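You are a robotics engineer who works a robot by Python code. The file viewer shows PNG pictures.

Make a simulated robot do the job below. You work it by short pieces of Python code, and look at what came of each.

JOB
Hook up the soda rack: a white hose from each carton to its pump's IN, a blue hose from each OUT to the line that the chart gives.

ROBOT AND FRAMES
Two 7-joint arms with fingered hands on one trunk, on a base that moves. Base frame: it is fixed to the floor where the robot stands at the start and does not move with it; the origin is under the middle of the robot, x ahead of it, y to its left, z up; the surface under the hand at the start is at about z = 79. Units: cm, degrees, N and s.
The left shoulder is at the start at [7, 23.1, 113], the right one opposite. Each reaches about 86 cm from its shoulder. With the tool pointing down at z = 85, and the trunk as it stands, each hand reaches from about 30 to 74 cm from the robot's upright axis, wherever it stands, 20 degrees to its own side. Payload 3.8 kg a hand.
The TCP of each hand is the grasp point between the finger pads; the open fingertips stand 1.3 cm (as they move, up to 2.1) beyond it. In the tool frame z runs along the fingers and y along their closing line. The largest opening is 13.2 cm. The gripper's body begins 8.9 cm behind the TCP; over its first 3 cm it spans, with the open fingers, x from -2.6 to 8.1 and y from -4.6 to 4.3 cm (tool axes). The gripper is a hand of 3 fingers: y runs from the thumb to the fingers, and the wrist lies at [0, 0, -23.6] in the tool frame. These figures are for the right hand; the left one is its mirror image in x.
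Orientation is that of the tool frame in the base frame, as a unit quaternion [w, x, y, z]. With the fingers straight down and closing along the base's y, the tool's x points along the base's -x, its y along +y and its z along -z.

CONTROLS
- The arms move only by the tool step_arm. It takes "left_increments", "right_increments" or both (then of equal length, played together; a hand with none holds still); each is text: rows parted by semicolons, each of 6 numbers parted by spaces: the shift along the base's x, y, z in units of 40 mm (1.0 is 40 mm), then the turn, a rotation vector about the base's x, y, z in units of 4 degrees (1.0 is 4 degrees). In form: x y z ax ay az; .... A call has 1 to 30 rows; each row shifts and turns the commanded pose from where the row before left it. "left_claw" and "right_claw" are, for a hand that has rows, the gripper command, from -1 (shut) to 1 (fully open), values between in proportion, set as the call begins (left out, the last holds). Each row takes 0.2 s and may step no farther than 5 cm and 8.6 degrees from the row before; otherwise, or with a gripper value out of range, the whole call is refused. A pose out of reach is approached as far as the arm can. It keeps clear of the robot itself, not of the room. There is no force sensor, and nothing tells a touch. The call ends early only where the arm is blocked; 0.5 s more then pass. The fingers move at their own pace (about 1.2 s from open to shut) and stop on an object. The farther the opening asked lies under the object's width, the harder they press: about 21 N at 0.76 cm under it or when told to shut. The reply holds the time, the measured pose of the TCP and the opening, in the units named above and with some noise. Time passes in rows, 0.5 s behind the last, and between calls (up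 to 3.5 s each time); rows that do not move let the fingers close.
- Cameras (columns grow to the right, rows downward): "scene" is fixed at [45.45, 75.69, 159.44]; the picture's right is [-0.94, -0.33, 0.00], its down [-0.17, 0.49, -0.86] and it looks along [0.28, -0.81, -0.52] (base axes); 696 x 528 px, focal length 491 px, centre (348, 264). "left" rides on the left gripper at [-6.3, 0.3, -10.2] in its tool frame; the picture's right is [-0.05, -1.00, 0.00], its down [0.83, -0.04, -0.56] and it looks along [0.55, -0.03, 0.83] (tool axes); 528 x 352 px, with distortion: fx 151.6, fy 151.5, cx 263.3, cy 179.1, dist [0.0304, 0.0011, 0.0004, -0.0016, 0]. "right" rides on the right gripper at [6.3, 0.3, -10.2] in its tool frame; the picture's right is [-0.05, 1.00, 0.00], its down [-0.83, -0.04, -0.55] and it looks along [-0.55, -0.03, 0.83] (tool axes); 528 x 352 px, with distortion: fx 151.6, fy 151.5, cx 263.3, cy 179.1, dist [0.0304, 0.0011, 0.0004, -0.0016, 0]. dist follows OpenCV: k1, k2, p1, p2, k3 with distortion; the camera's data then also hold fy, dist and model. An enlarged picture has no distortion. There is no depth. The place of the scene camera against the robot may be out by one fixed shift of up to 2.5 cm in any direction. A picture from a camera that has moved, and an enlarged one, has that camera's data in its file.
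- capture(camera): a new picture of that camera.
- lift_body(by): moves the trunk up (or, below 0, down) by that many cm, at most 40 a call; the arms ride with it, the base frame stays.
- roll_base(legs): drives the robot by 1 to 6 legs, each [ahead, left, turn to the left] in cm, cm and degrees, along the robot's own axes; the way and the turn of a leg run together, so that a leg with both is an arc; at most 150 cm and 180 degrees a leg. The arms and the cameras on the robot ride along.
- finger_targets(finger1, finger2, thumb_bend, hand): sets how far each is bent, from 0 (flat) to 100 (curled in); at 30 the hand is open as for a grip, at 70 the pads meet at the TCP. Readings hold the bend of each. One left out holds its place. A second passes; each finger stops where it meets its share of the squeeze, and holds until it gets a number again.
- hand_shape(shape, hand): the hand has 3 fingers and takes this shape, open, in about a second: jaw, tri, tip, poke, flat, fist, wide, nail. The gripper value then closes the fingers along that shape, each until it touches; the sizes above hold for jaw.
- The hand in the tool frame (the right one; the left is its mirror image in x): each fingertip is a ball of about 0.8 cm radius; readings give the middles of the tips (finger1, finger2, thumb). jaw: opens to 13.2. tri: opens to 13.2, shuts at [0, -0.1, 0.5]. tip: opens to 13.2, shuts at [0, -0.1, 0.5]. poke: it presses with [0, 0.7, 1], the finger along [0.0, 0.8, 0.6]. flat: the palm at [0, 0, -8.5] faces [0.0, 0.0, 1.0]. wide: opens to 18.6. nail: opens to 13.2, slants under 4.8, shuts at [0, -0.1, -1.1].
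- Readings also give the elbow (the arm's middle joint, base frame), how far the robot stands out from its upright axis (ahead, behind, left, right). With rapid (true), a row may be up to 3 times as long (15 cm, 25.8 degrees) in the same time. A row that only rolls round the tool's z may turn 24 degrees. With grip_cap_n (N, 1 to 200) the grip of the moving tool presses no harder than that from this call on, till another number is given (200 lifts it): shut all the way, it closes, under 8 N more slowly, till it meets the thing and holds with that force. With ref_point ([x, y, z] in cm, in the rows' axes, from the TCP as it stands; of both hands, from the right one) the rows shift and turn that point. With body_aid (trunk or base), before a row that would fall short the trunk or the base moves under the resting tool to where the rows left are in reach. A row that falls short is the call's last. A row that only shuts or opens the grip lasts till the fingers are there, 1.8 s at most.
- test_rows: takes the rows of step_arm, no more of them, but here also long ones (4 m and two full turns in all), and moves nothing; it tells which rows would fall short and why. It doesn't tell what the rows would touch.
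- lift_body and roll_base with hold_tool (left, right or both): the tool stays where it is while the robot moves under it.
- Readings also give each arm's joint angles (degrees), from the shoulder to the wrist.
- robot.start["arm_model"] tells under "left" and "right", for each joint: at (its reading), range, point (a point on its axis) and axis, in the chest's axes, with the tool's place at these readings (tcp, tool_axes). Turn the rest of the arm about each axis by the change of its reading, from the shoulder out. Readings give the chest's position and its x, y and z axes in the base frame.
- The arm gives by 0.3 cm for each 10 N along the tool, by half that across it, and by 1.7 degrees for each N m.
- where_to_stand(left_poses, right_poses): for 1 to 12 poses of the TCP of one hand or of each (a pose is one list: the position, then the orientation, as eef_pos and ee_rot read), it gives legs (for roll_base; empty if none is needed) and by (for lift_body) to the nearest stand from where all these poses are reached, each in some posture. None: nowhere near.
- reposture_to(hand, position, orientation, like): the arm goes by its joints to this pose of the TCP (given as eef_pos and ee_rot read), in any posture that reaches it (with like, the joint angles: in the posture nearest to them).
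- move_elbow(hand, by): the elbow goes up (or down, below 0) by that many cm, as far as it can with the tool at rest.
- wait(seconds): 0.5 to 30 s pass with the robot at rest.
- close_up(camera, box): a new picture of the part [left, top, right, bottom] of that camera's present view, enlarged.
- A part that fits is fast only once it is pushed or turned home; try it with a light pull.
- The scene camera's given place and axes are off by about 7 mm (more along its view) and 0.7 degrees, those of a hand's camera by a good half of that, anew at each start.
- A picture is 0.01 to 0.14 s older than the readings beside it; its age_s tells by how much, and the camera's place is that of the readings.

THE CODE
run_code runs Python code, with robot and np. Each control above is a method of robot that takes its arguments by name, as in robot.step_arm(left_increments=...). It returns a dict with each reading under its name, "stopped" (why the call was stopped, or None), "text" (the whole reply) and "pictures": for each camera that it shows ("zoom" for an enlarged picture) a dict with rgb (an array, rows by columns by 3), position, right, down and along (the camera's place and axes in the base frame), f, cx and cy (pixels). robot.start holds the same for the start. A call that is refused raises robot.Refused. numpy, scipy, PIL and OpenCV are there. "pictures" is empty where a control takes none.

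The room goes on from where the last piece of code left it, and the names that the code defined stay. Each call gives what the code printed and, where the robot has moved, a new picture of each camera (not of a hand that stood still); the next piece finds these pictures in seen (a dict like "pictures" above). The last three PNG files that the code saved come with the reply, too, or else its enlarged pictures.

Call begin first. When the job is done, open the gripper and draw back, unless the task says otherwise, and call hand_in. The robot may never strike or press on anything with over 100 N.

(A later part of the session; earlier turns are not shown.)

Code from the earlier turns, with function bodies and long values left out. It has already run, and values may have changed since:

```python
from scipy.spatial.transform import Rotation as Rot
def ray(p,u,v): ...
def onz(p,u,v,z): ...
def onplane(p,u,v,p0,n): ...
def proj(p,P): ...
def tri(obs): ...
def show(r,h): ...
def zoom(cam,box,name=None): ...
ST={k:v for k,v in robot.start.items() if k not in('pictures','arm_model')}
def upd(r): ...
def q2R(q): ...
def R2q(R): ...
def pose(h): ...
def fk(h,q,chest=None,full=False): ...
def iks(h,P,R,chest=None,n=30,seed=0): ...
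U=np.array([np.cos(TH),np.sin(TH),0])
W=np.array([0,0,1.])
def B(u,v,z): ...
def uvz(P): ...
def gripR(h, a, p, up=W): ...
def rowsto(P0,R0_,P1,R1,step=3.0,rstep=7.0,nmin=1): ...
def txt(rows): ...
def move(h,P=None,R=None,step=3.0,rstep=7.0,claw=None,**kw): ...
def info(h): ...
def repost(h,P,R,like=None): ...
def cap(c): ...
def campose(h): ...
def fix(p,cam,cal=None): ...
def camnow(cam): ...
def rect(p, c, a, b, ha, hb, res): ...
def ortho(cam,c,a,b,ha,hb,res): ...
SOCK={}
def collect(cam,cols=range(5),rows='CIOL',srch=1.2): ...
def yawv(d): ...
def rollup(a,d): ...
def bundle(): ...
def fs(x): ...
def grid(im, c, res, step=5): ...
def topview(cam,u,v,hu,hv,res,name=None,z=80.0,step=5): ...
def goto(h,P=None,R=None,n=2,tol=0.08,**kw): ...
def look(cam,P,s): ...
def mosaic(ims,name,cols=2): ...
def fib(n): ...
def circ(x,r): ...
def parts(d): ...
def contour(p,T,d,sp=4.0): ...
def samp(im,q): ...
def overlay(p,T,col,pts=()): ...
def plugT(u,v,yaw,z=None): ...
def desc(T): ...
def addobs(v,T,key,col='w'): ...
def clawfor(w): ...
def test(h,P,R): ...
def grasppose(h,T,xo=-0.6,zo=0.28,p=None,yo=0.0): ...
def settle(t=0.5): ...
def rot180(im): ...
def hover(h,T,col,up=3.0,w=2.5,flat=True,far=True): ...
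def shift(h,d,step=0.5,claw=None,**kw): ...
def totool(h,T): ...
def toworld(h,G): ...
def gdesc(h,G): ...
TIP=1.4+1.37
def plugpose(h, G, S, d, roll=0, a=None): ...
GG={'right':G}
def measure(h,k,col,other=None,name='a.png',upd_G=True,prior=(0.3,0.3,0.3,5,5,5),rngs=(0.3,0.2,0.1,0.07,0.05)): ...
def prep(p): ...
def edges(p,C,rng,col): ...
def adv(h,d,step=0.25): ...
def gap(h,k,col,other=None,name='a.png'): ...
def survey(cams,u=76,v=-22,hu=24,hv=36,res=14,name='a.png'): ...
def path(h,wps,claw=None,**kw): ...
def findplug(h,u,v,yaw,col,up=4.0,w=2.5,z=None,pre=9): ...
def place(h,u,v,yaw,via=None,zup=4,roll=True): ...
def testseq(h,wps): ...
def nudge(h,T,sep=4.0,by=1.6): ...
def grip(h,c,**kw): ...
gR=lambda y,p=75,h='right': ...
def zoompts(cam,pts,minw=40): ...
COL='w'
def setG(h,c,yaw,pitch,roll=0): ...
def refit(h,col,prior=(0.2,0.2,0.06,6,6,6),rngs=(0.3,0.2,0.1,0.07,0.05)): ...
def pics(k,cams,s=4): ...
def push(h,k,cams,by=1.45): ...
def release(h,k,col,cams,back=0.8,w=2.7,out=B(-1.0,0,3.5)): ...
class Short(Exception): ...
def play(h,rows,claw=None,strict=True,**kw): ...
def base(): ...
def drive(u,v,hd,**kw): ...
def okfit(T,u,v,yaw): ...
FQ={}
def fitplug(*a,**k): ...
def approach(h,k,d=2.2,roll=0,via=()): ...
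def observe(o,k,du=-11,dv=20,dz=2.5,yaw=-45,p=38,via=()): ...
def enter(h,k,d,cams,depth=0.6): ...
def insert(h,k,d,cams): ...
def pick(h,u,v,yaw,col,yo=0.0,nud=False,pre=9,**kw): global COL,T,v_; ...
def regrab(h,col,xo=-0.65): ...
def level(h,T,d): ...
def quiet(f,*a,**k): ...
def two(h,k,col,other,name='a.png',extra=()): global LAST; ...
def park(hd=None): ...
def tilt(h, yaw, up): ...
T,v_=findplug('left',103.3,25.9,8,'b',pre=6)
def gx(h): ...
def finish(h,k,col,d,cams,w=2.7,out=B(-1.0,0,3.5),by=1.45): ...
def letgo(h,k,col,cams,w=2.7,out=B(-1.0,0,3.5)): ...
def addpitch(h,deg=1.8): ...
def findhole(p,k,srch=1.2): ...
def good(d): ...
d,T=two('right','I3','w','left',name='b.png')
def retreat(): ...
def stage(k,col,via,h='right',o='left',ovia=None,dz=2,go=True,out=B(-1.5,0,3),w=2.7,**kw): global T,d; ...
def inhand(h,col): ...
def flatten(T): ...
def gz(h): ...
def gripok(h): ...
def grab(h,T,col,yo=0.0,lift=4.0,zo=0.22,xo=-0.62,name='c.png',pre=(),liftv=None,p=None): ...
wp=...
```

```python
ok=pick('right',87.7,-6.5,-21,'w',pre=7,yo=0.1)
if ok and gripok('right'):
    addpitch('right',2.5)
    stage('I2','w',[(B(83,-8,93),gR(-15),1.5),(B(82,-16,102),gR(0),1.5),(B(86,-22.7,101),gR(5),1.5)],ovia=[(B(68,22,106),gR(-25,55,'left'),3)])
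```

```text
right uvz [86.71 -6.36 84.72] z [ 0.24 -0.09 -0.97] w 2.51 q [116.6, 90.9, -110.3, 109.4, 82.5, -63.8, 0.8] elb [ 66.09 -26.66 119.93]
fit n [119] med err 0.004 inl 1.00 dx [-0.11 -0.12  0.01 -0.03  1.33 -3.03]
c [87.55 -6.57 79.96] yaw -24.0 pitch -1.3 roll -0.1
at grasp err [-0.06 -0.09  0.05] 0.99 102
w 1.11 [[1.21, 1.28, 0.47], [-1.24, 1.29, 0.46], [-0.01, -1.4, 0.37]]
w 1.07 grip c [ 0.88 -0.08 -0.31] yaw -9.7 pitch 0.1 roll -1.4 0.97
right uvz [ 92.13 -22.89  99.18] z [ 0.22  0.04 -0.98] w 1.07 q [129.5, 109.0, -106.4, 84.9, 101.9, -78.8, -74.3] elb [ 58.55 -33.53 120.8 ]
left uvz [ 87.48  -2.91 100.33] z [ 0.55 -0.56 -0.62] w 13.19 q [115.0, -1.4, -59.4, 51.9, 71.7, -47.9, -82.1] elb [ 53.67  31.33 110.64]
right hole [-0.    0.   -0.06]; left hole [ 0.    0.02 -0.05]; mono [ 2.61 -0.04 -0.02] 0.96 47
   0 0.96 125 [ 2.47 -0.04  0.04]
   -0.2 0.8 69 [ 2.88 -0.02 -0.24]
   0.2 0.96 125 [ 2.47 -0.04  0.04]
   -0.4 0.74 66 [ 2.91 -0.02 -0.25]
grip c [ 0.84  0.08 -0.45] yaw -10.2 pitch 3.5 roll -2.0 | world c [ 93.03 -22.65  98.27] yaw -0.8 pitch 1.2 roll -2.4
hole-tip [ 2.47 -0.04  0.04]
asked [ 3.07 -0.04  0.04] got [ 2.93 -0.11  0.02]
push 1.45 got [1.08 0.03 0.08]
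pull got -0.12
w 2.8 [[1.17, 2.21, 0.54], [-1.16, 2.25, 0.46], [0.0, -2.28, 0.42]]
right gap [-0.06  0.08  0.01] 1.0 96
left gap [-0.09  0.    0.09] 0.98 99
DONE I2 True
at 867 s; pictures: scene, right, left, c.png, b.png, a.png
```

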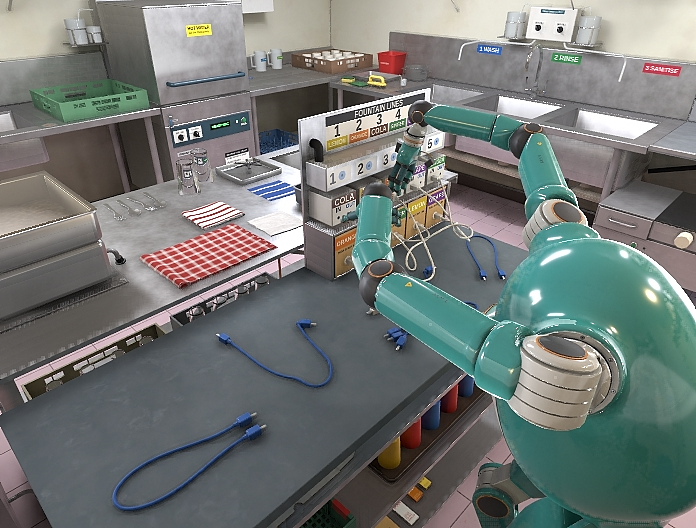

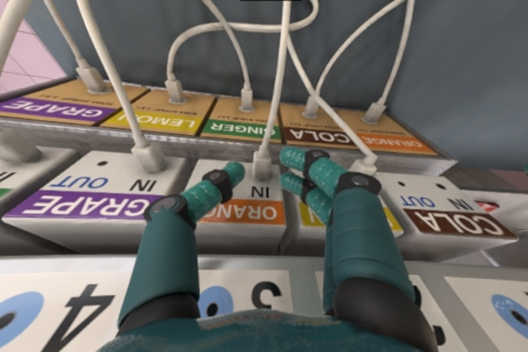

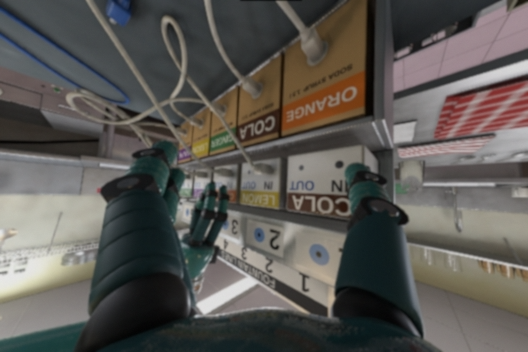

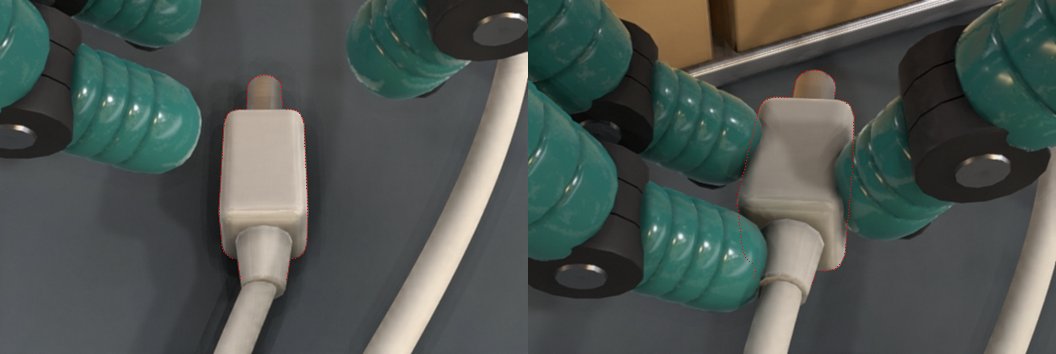

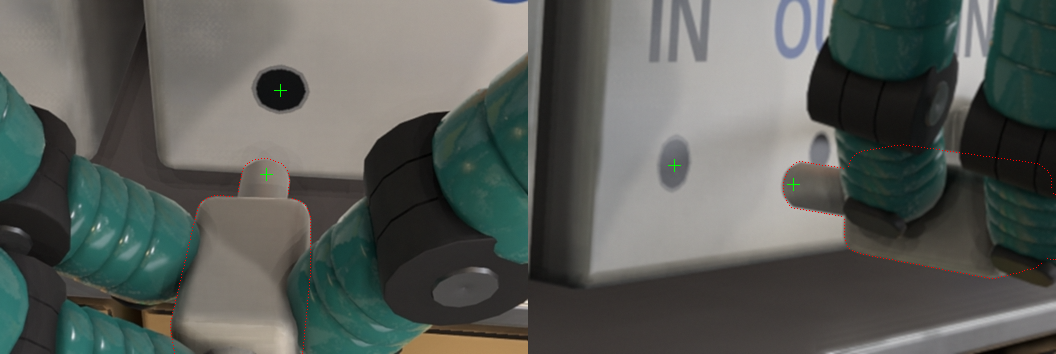

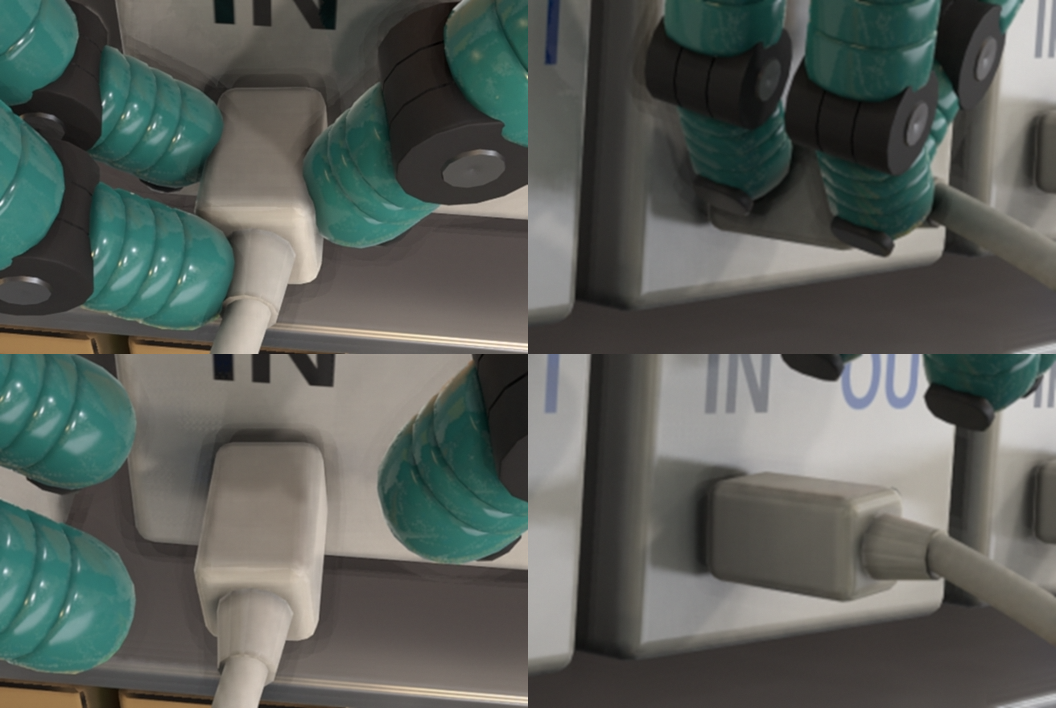

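```python
shift('left',B(-2,2,6),2.0);retreat()
move('right',B(74,0,99),gR(20,90),claw=1);settle()
topview('right',79,0,17,22,18,'a.png',z=80.1);
```

```text
at 877 s; pictures: scene, right, left, a.png
```

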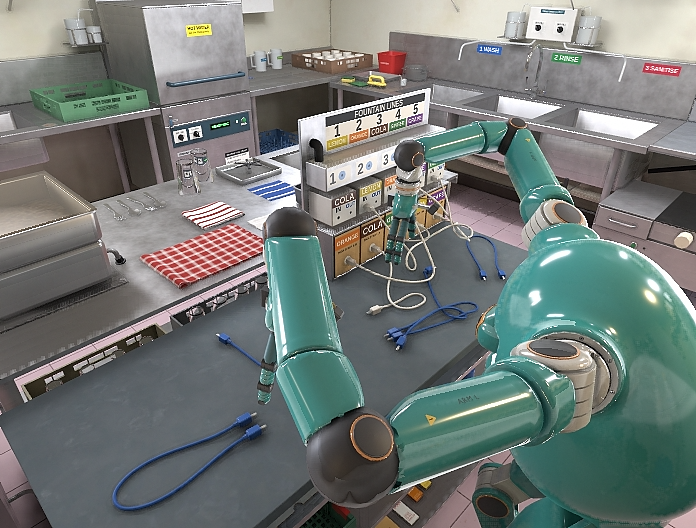

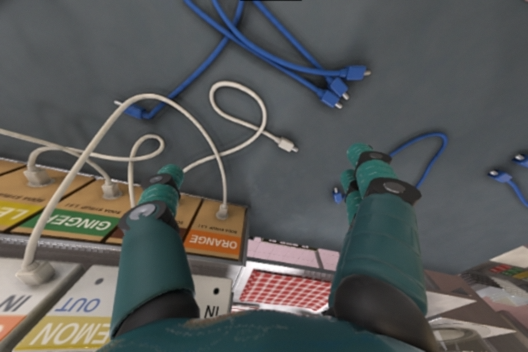

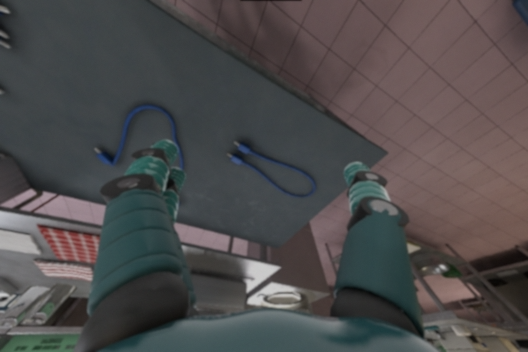

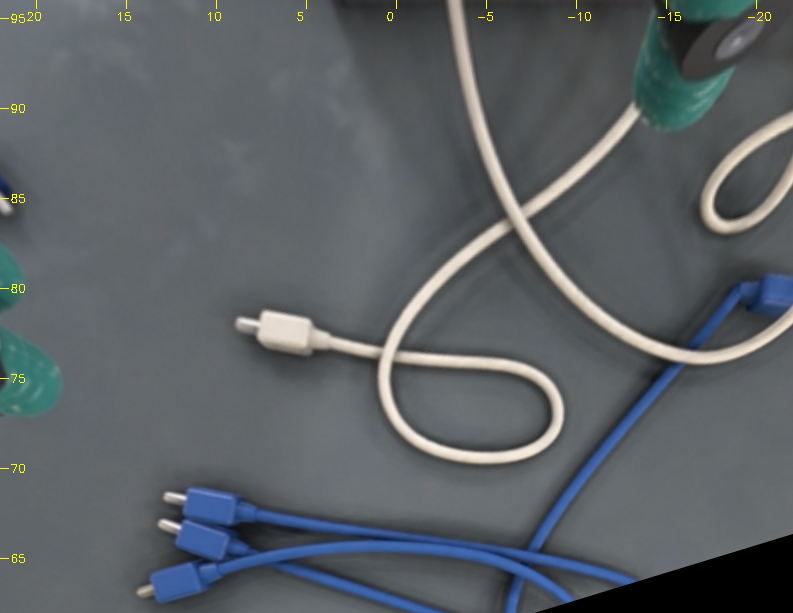

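```python
ok=pick('right',77.6,6.2,80,'w',pre=8)
if ok and gripok('right'):
    addpitch('right',2.5)
    stage('I0','w',[(B(80,7,94),gR(55),1.5),(B(86,0,101),gR(7),1.5)])
```

```text
right uvz [77.41  5.55 84.69] z [ 0.05  0.25 -0.97] w 2.45 q [112.3, 90.2, -101.1, 120.1, 95.2, -52.7, -94.5] elb [ 66.83 -26.61 118.78]
fit n [123] med err 0.005 inl 1.00 dx [-0.17  0.15  0.08 -0.26  1.24 -0.77]
c [77.42  6.06 80.03] yaw 79.2 pitch -1.2 roll -0.3
at grasp err [-0.02  0.02 -0.29] 1.0 105
w 1.44 [[1.19, 1.5, 0.35], [-1.17, 1.4, 0.52], [-0.03, -1.25, 0.35]]
w 1.37 grip c [ 0.63 -0.08 -0.24] yaw -7.3 pitch 0.8 roll -1.7 0.97
right uvz [92.71 -0.34 99.18] z [ 0.2   0.03 -0.98] w 1.3 q [124.6, 84.4, -97.1, 88.5, 100.5, -78.9, -43.7] elb [ 67.65 -23.33 122.8 ]
left uvz [ 87.36  19.55 100.46] z [ 0.56 -0.56 -0.61] w 13.19 q [101.3, 27.4, -52.0, 74.8, 80.1, -54.5, -95.7] elb [ 50.19  48.82 107.25]
right hole [-0.   -0.05  0.1 ]; left hole [ 0.   -0.23 -0.01]; mono [ 1.97 -0.05  0.11] 0.95 40
   0 0.83 120 [ 1.95 -0.04  0.1 ]
   -0.2 0.78 87 [ 2.12 -0.06  0.11]
   0.2 0.84 119 [ 1.95 -0.04  0.1 ]
   -0.4 0.72 81 [ 2.33 -0.04 -0.24]
grip c [ 0.75 -0.07 -0.27] yaw -8.8 pitch 2.5 roll -1.6 | world c [93.55 -0.3  98.41] yaw -1.3 pitch -0.4 roll -1.7
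hole-tip [ 1.95 -0.04  0.1 ]
NOT INSERTED
at 897 s; pictures: scene, right, left, a.png, c.png, b.png
```

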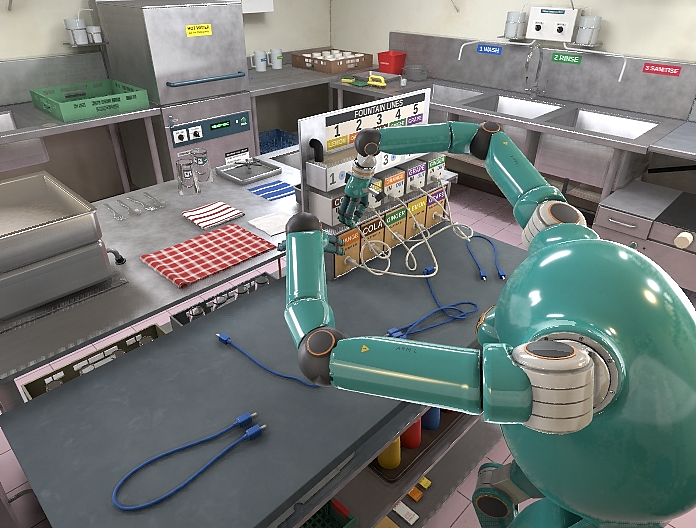

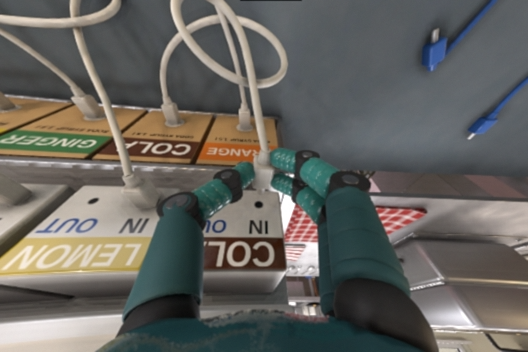

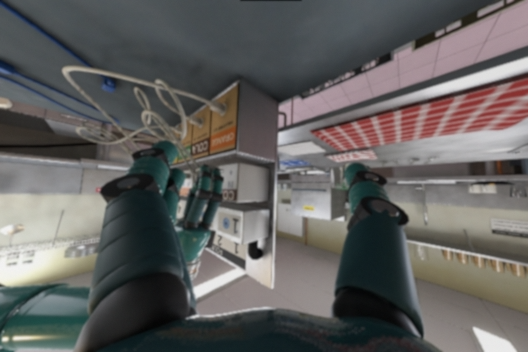

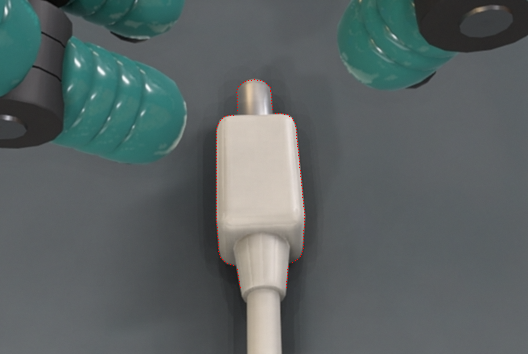

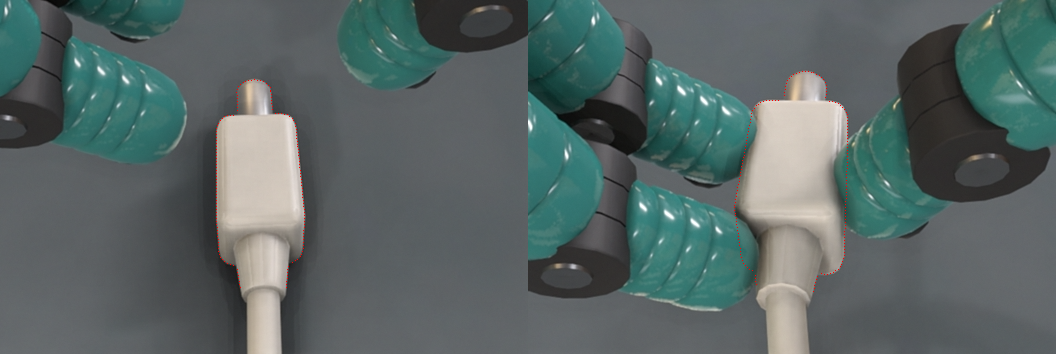

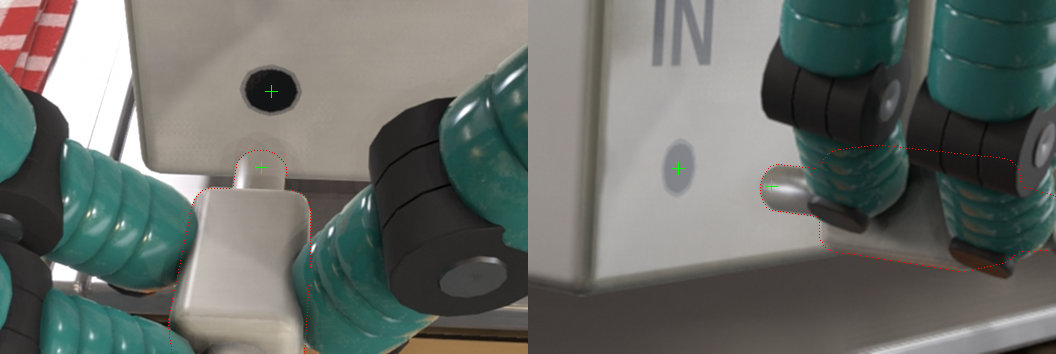

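```python
print(finish('right','I0','w',d,['right','left'],out=B(-1.5,0,3)))
import inspect
def grab(h,T,col,yo=0.0,lift=4.0,zo=0.22,xo=-0.64,name='c.png',pre=(),liftv=None,p=None):
    P,R=grasppose(h,T,yo=yo,zo=zo,xo=xo,p=p);G=(R.T@(T[0]-P),R.T@T[1])
    path(h,[(P+T[1][:,2]*2.0,R,1.0),(P,R,0.5)]);settle()
    Tw=toworld(h,G);v=look(h,Tw[0],4.5)
    Tf=quiet(fitplug,[v],Tw,col,rngs=(0.4,0.3,0.2,0.1,0.07,0.05),prior=(0.4,0.4,0.15,3,3,5));e=Tw[1].T@(Tf[0]-Tw[0]);print('at grasp err',e,FQ['inl'],FQ['n'])
    if FQ['inl']>0.85 and FQ['n']>60 and np.abs(e).max()<0.6:
        cz=max(e[2],-0.15) if e[2]<-0.08 else 0;cx=e[0]+(e[2]-cz)*0.5
        if abs(cx)>0.05 or cz: shift(h,Tw[1][:,0]*cx+Tw[1][:,2]*cz,0.3)
    grip(h,-1);settle();shift(h,W*lift if liftv is None else liftv,0.8);settle(1.0)
    mosaic(list(pre)+[inhand(h,col)],name,cols=2)
def pick(h,u,v,yaw,col,yo=0.0,nud=False,pre=9,**kw):
    global COL,T,v_
    COL=col
    T,v_=findplug(h,u,v,yaw,col,pre=pre);im=rot180(overlay(v_,T,col))
    if not okfit(T,0,0,0): mosaic([im],'c.png');print('FIT BAD');return False
    if nud:
        T,v_=nudge(h,flatten(T));im=rot180(overlay(v_,T,col))
    grab(h,flatten(T),col,yo=yo,pre=[im],**kw);return 0.8<ST[h+'_gripper_width']<1.7
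def good(d): return FQ['inl']>0.8 and FQ['n']>95 and FQ['holes']==2 and np.linalg.norm(uvz(d)[1:])<0.45 and np.degrees(np.arccos(T[1][:,0]@U))<3.5
```

```text
asked [ 2.55 -0.04  0.1 ] got [ 2.36 -0.05  0.09]
push 1.45 got [0.61 0.01 0.09]
PUSH SHORT
False
at 903 s; pictures: scene, right, a.png
```

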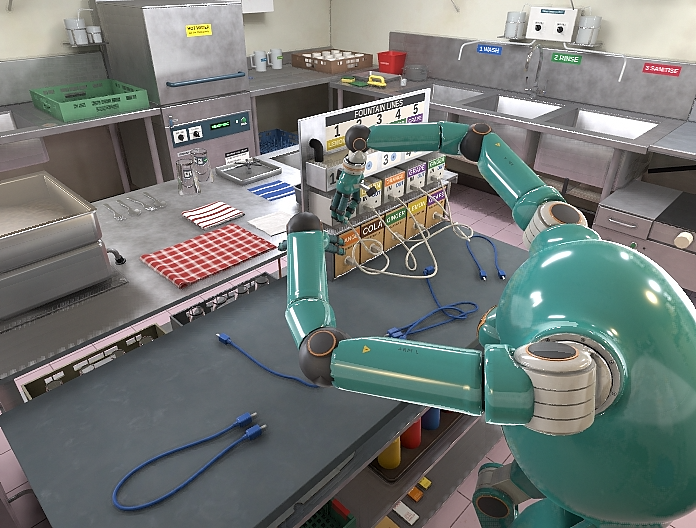

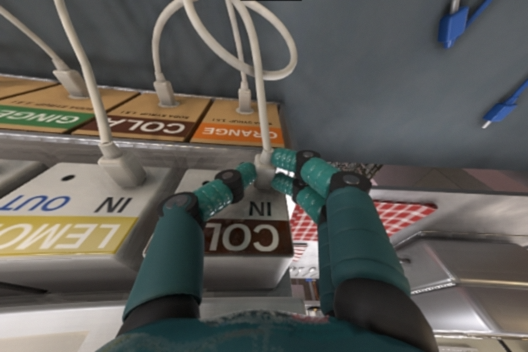

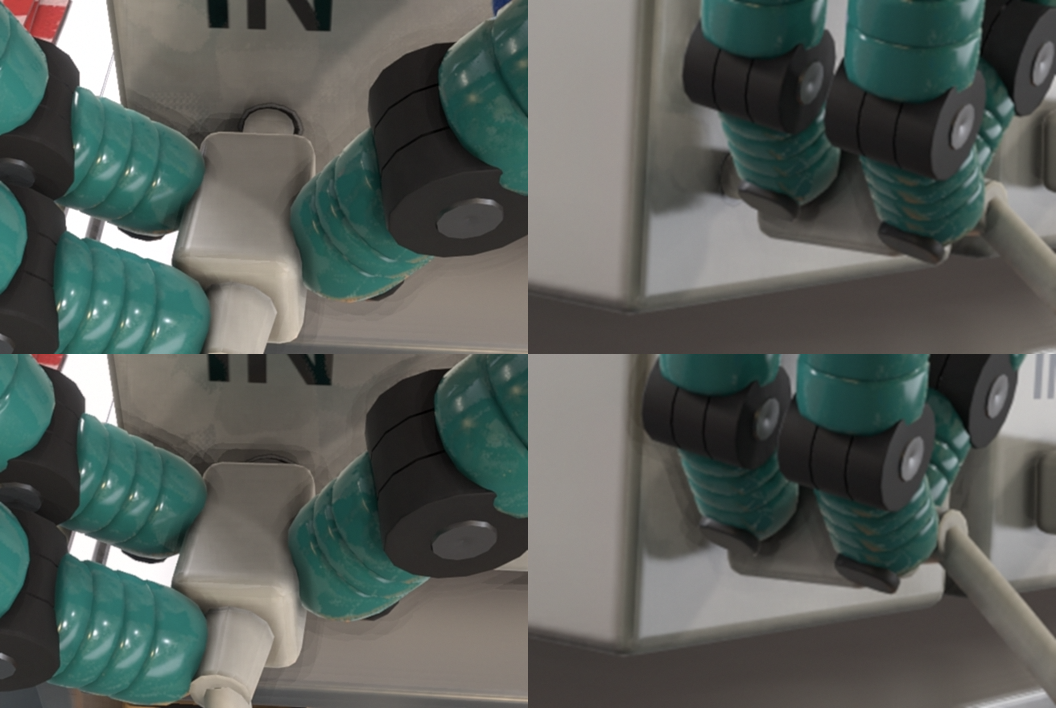

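```python
ims=push('right','I0',['right','left'],0.3);mosaic(ims,'a.png');print(ST['right_gripper_width'],ST['right_fingertips'])
```

```text
push 0.3 got [ 0.11  0.07 -0.12]
1.36 [[1.2, 1.4, 0.39], [-1.17, 1.4, 0.52], [0.05, -1.18, 0.29]]
at 904 s; pictures: scene, a.png
```

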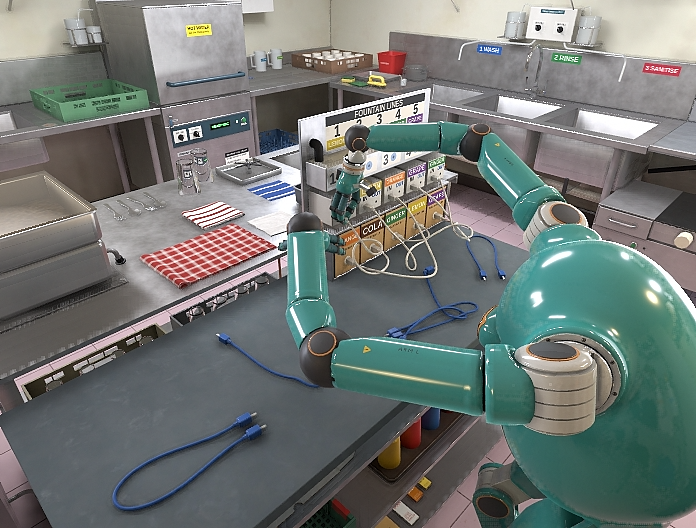

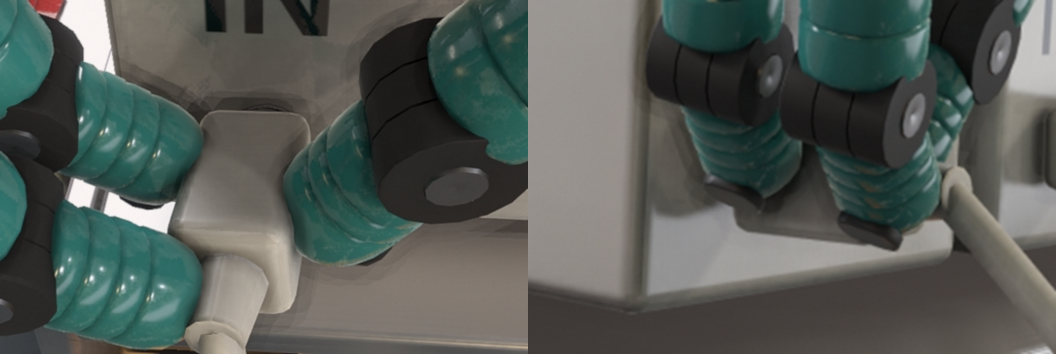

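```python
adv('right',B(-0.9,0,0),0.2)
def gap(h,k,col,other,name='a.png'):
    T=toworld(h,GG[h]);S=SOCK[k]
    vs=[look(c_,S-U*1.2,4) for c_ in(h,other)]
    for vv in (vs[:1],vs):
        T1=fitplug(vv,T,col,rngs=(0.3,0.2,0.1,0.07,0.05),prior=(0.3,0.3,0.15,4,5,5))
        print('grip',gdesc(h,totool(h,T1)),'|',desc(T1),'face gap',uvz(S-T1[0]-T1[1][:,0]*1.4))
    mosaic([rot180(overlay(v,T1,col)) for v in vs],name);return T1
T=gap('right','I0','w','left');info('right')
```

```text
asked [-0.9  0.   0. ] got [-0.1  -0.08  0.05] w 1.36
fit n [49] med err 0.005 inl 0.92 dx [-0.1   0.05  0.   -2.72  0.96 -2.96]
grip c [ 0.67 -0.01 -0.28] yaw -11.8 pitch 1.7 roll -4.2 | c [96.44 -0.3  98.51] yaw -4.4 pitch -1.6 roll -4.7 face gap [ 0.44  0.05 -0.08]
fit n [48, 44] med err 0.004 inl 0.90 dx [-0.12  0.04  0.02 -2.45  1.17 -2.87]
grip c [ 0.64 -0.01 -0.26] yaw -11.7 pitch 1.5 roll -3.9 | c [96.41 -0.3  98.54] yaw -4.3 pitch -1.9 roll -4.4 face gap [ 0.46  0.05 -0.1 ]
right uvz [95.7  -0.38 99.29] z [ 0.2   0.03 -0.98] w 1.36 q [124.8, 80.2, -97.9, 78.6, 102.3, -79.6, -49.6] elb [ 68.89 -21.03 122.24]
at 906 s; pictures: scene, a.png
```

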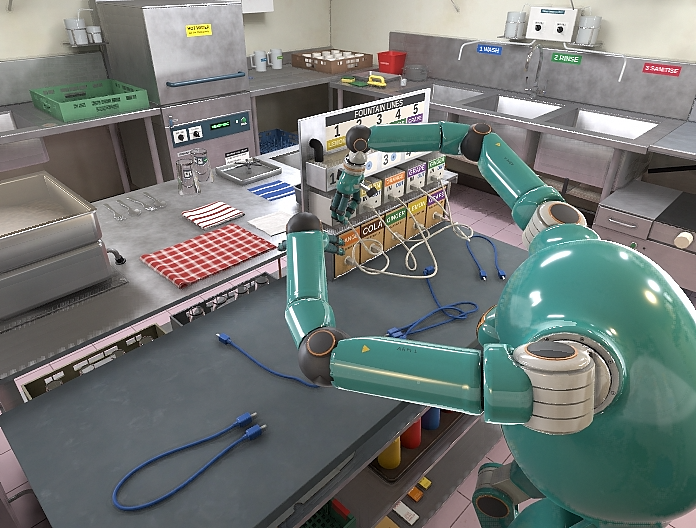

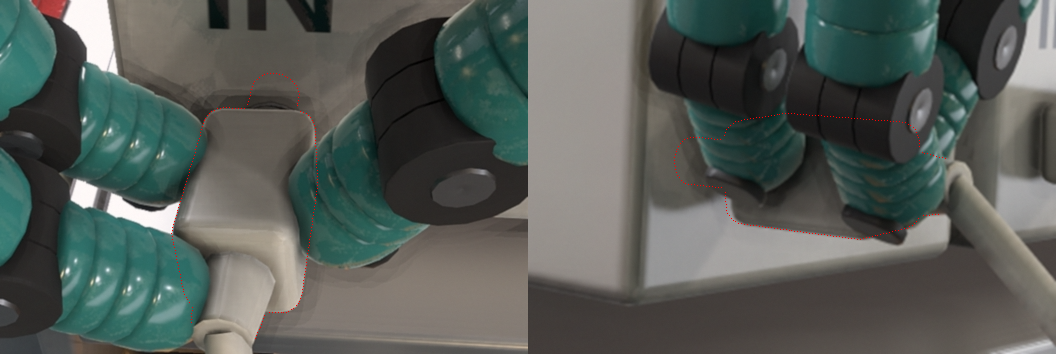

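```python
def straighten(h,k,T,back=0.3):
    ax=T[1][:,0];Rr=Rot.from_rotvec(np.cross(ax,U));P,R=pose(h);pv=T[0]+ax*2.2
    move(h,pv+Rr.apply(P-pv)-U*back,Rr.as_matrix()@R,rstep=1.2);settle()
GG['right']=totool('right',T)
straighten('right','I0',T);T=gap('right','I0','w','left',name='b.png')
ims=push('right','I0',['right','left'],1.0);mosaic(ims,'a.png')
```

```text
move err right [ 0.34 -0.03  0.07] 0.3
fit n [45] med err 0.007 inl 0.87 dx [-0.1   0.17 -0.    0.51  7.94  1.01]
grip c [ 0.58  0.18 -0.28] yaw -11.2 pitch -6.5 roll -3.4 | c [96.35 -0.33 98.51] yaw 0.5 pitch -7.8 roll -3.8 face gap [ 0.54 -0.03  0.07]
fit n [47, 44] med err 0.006 inl 0.89 dx [-0.    0.19 -0.03 -0.61  0.19 -0.28]
grip c [ 0.68  0.17 -0.3 ] yaw -12.0 pitch 1.3 roll -4.5 | c [96.44 -0.32 98.48] yaw -0.2 pitch 0.1 roll -4.9 face gap [ 0.43 -0.03 -0.09]
push 1.0 got [ 0.55 -0.02 -0.08]
at 910 s; pictures: scene, right, b.png, a.png
```

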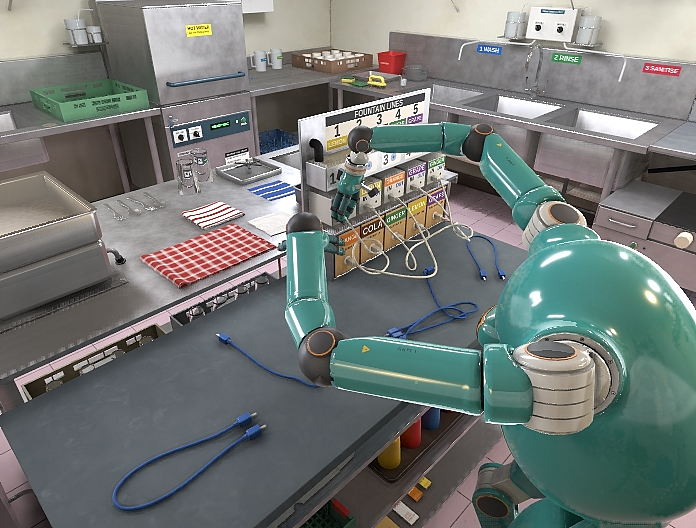

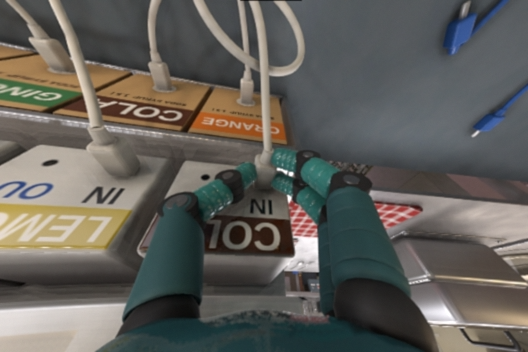

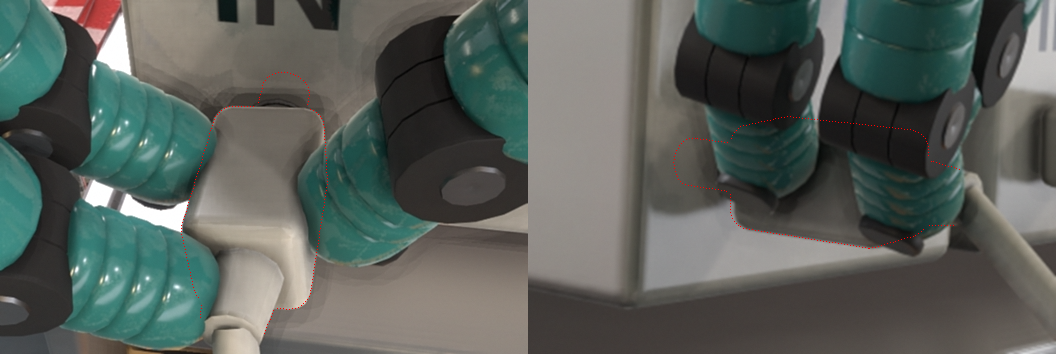

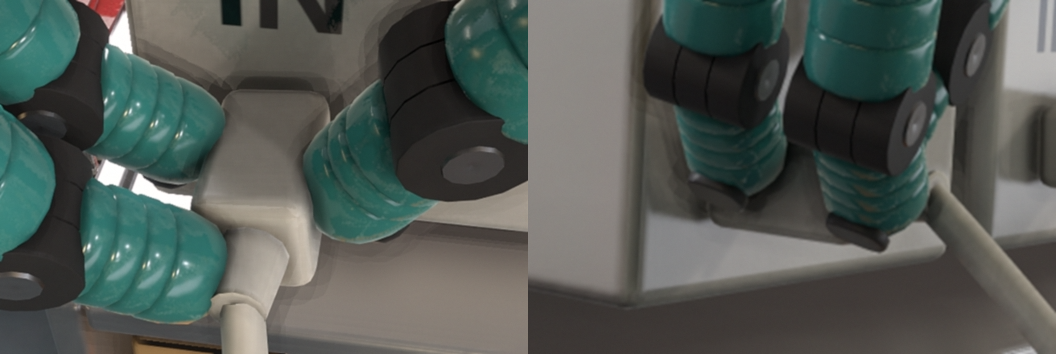

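```python
adv('right',B(0.1,0,0),0.1);P0=pose('right')[0];adv('right',B(-0.7,0,0),0.2)
if (pose('right')[0]-P0)@U>-0.35: mosaic(letgo('right','I0','w',['right','left'],out=B(-1.5,0,3)),'a.png')
shift('left',B(-2,2,6),2.0);retreat();park();drive(23.3,-22,24)
move('right',B(66,-28,108),gR(0,88),claw=1);settle()
topview('right',74,-20,22,38,14,'b.png',z=80.0);
```

```text
asked [ 0.1 -0.   0. ] got [ 0.01 -0.   -0.01] w 1.38
asked [-0.7  0.   0. ] got [-0.19  0.19  0.03] w 1.31
w 2.75 [[1.21, 2.2, 0.45], [-1.2, 2.21, 0.42], [0.08, -2.27, 0.31]]
right gap [-0.01  0.03  0.01] 1.0 97
left gap [ 0.11  0.01 -0.02] 0.84 100
base [ 23.4 -22.5  23.8]
move err right [0.07 0.33 0.03] 0.4
at 930 s; pictures: scene, right, left, a.png, b.png
```

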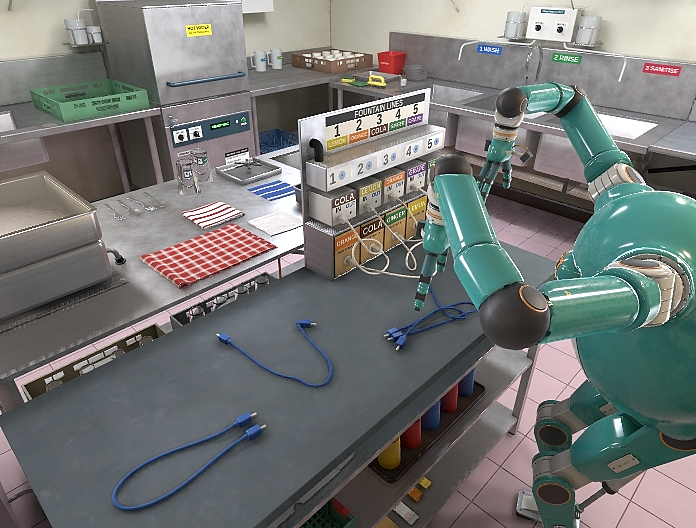

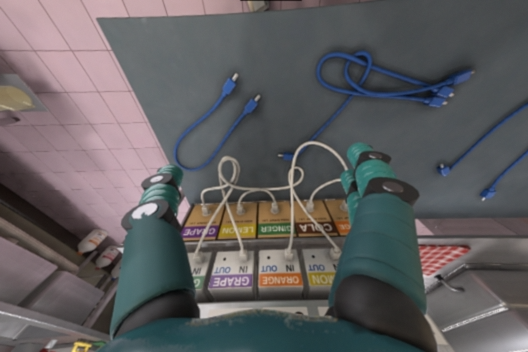

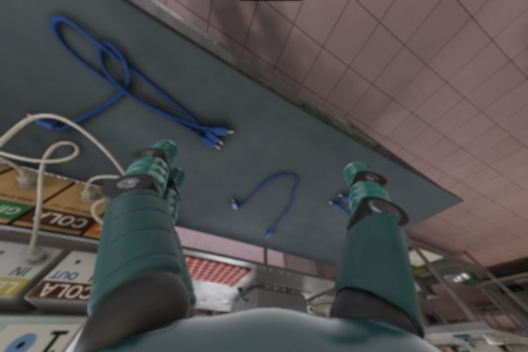

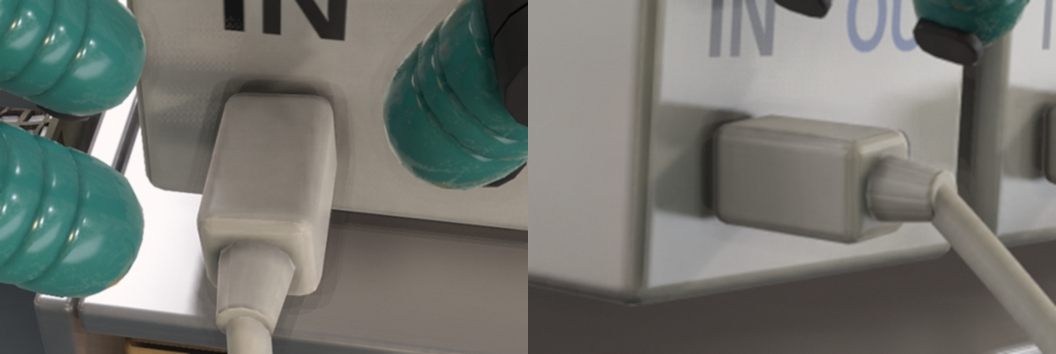

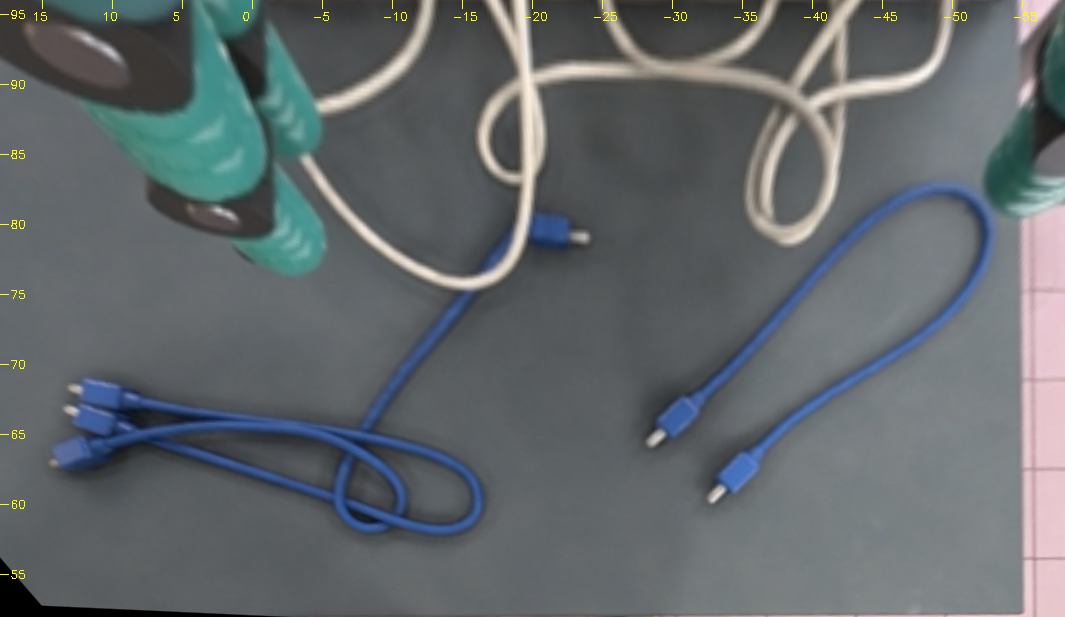

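```python
wp=[(B(66,-31,98),gR(70,85)),(B(65,-32,92),gR(135,75)),grasppose('right',plugT(66.3,-30.5,135))]
t=testseq('right',wp);print(t)
if 'every' in t:
    path('right',[(a,b,3) for a,b in wp[:2]],claw=clawfor(2.5))
    ok=pick('right',66.3,-30.5,135,'b',pre=0)
```

```text
every row is in reach
right uvz [ 66.82 -31.12  84.52] z [-0.18  0.18 -0.97] w 2.49 q [118.0, 96.4, -107.8, 129.5, 106.1, -59.1, -152.7] elb [ 62.91 -61.52 119.47]
fit n [119] med err 0.005 inl 0.97 dx [ 0.14  0.16 -0.03  0.09  0.59 -2.24]
c [ 66.09 -30.52  79.92] yaw 132.8 pitch -0.6 roll 0.1
at grasp err [-0.02  0.2  -0.4 ] 1.0 105
w 1.39 [[1.16, 1.18, 0.39], [-1.16, 1.35, 0.42], [0.0, -1.42, 0.31]]
w 1.33 grip c [ 0.72  0.05 -0.35] yaw -6.6 pitch 1.8 roll -3.7 0.95
at 943 s; pictures: scene, right, c.png
```

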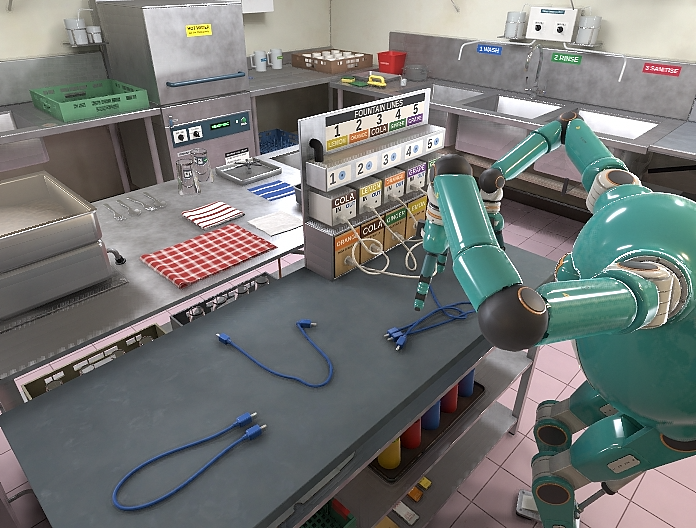

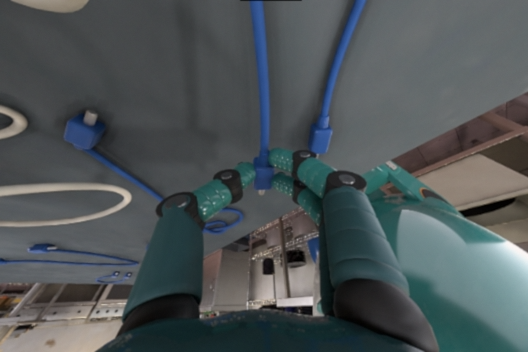

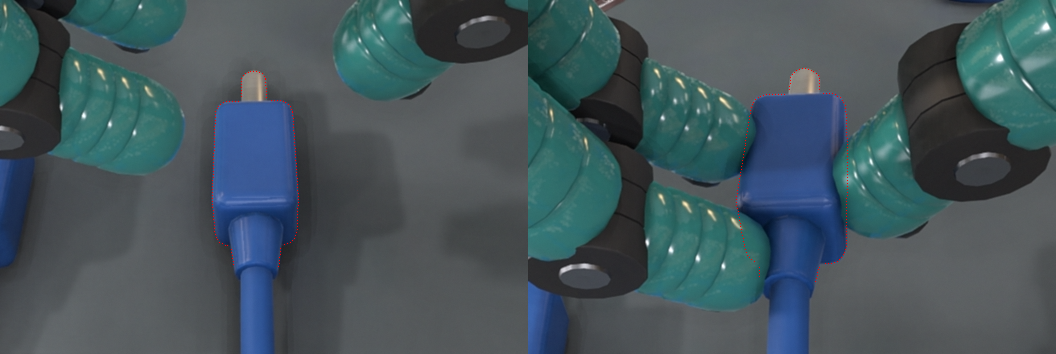

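```python
AIM=yawv(0.6)*np.cos(0.008)+W*np.sin(0.008)
def level(h,T,d):
    ax=T[1][:,0];cr=np.cross(ax,AIM)
    Rr=Rot.from_rotvec(cr);P,R=pose(h);tip=T[0]+ax*TIP
    move(h,tip+Rr.apply(P-tip)+d-U*(d@U),Rr.as_matrix()@R,rstep=2);settle();return True
def stage(k,col,via,h='right',o='left',ovia=None,dz=2,go=True,out=B(-1.5,0,3),w=2.7,roll=0,**kw):
    global d,T
    if via is not None:
        approach(h,k,via=via,roll=roll)
        s=1 if o=='left' else -1
        observe(o,k,dz=dz,via=[(B(68,uvz(SOCK[k])[1]+s*40,max(104,SOCK[k][2]+dz+4)),gR(-20*s,60,o),3)] if ovia is None else ovia,**kw)
    d,T=two(h,k,col,o,name='b.png')
    if FQ['inl']>0.8 and FQ['holes']==2 and np.degrees(np.arccos(T[1][:,0]@AIM))>=1.8 and level(h,T,d): d,T=two(h,k,col,o,name='b.png')
    if go and good(d): print('DONE',k,finish(h,k,col,d,[h,o],out=out,w=w))
    else: print('NOT INSERTED')
addpitch('right',1.0)
stage('O4','b',[(B(69,-32,100),gR(80),2),(B(74,-38,106),gR(20),2),(B(85,-49,102),gR(6),1.5)],roll=12,dz=6,go=False,yaw=-55)
```

```text
right uvz [ 92.53 -50.49  99.19] z [ 0.22  0.23 -0.95] w 1.24 q [110.7, 106.0, -87.2, 81.2, 112.9, -74.5, -72.7] elb [ 59.1  -65.41 120.19]
left uvz [ 87.15 -29.85 104.35] z [ 0.45 -0.64 -0.62] w 13.19 q [115.4, 5.0, -50.3, 50.6, 83.8, -56.3, -104.4] elb [ 53.35   2.55 110.88]
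right hole [ 0.   -0.03  0.05]; left hole [0.   0.13 0.01]; mono [ 1.97  0.01 -0.03] 0.98 51
   0 0.99 130 [ 2.09  0.03 -0.11]
   -0.2 0.98 130 [ 2.09  0.03 -0.11]
   0.2 0.89 82 [ 1.71 -0.04  0.26]
   -0.4 0.91 67 [ 2.24  0.06 -0.23]
grip c [ 0.8   0.02 -0.27] yaw -5.7 pitch 5.3 roll -3.8 | world c [ 93.41 -50.2   98.48] yaw 0.3 pitch 3.1 roll 7.9
hole-tip [ 2.09  0.03 -0.11]
right hole [-0.   -0.04  0.13]; left hole [-0.    0.13  0.01]; mono [ 2.02 -0.04  0.02] 0.96 52
   0 0.98 131 [ 2.14 -0.02 -0.07]
   -0.2 0.98 131 [ 2.14 -0.02 -0.07]
   0.2 0.92 87 [ 1.73 -0.09  0.25]
   -0.4 0.82 66 [ 2.31  0.02 -0.22]
grip c [ 0.76  0.03 -0.18] yaw -5.6 pitch 5.3 roll -4.1 | world c [ 93.36 -50.18  98.66] yaw 0.7 pitch 0.3 roll 7.6
hole-tip [ 2.14 -0.02 -0.07]
NOT INSERTED
at 958 s; pictures: scene, right, left, b.png
```

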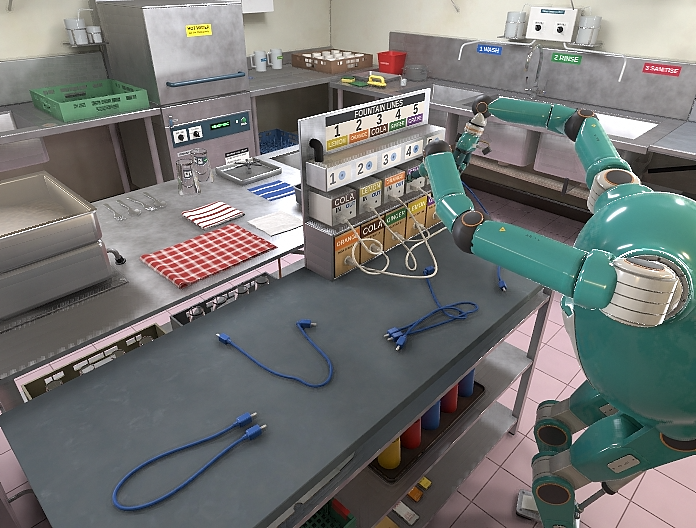

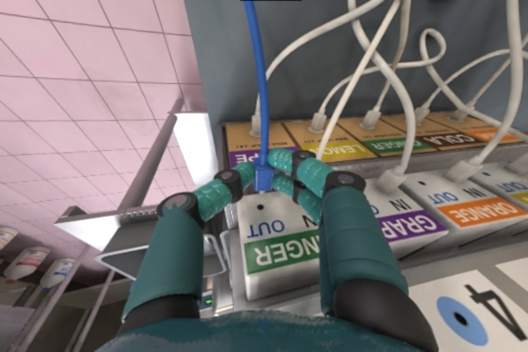

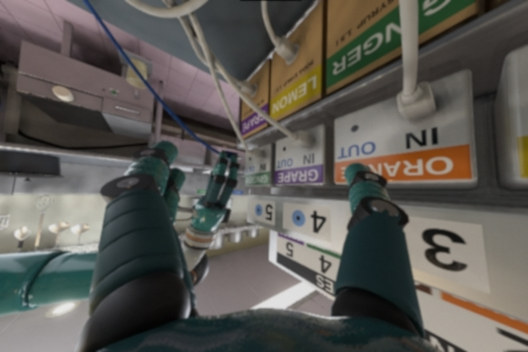

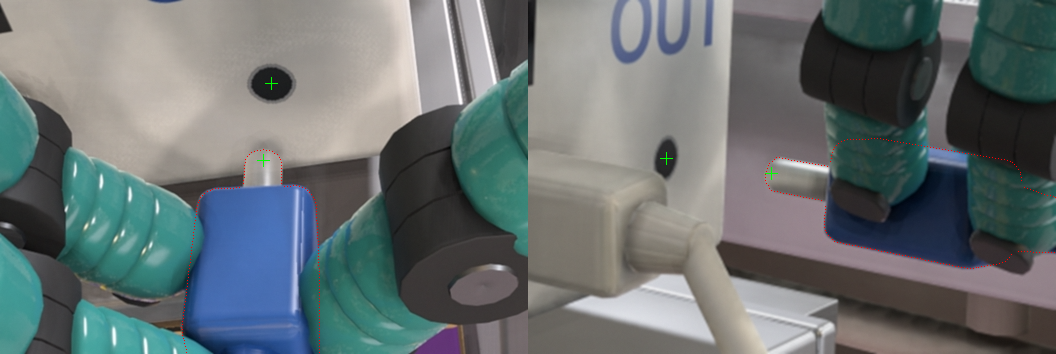

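```python
OUTV=B(-1.3,-0.6,3)
print(finish('right','O4','b',d,['right','left'],w=2.3,out=OUTV))
```

```text
asked [ 2.74 -0.02 -0.07] got [ 2.62 -0.18 -0.05]
push 1.45 got [ 1.13  0.06 -0.09]
pull got -0.11
w 2.55 [[1.2, 2.01, 0.47], [-1.11, 2.01, 0.51], [-0.01, -2.09, 0.43]]
right gap [-0.3   0.08  0.08] 0.99 101
left gap [-0.21  0.    0.  ] 0.91 95
True
at 969 s; pictures: scene, right, a.png
```

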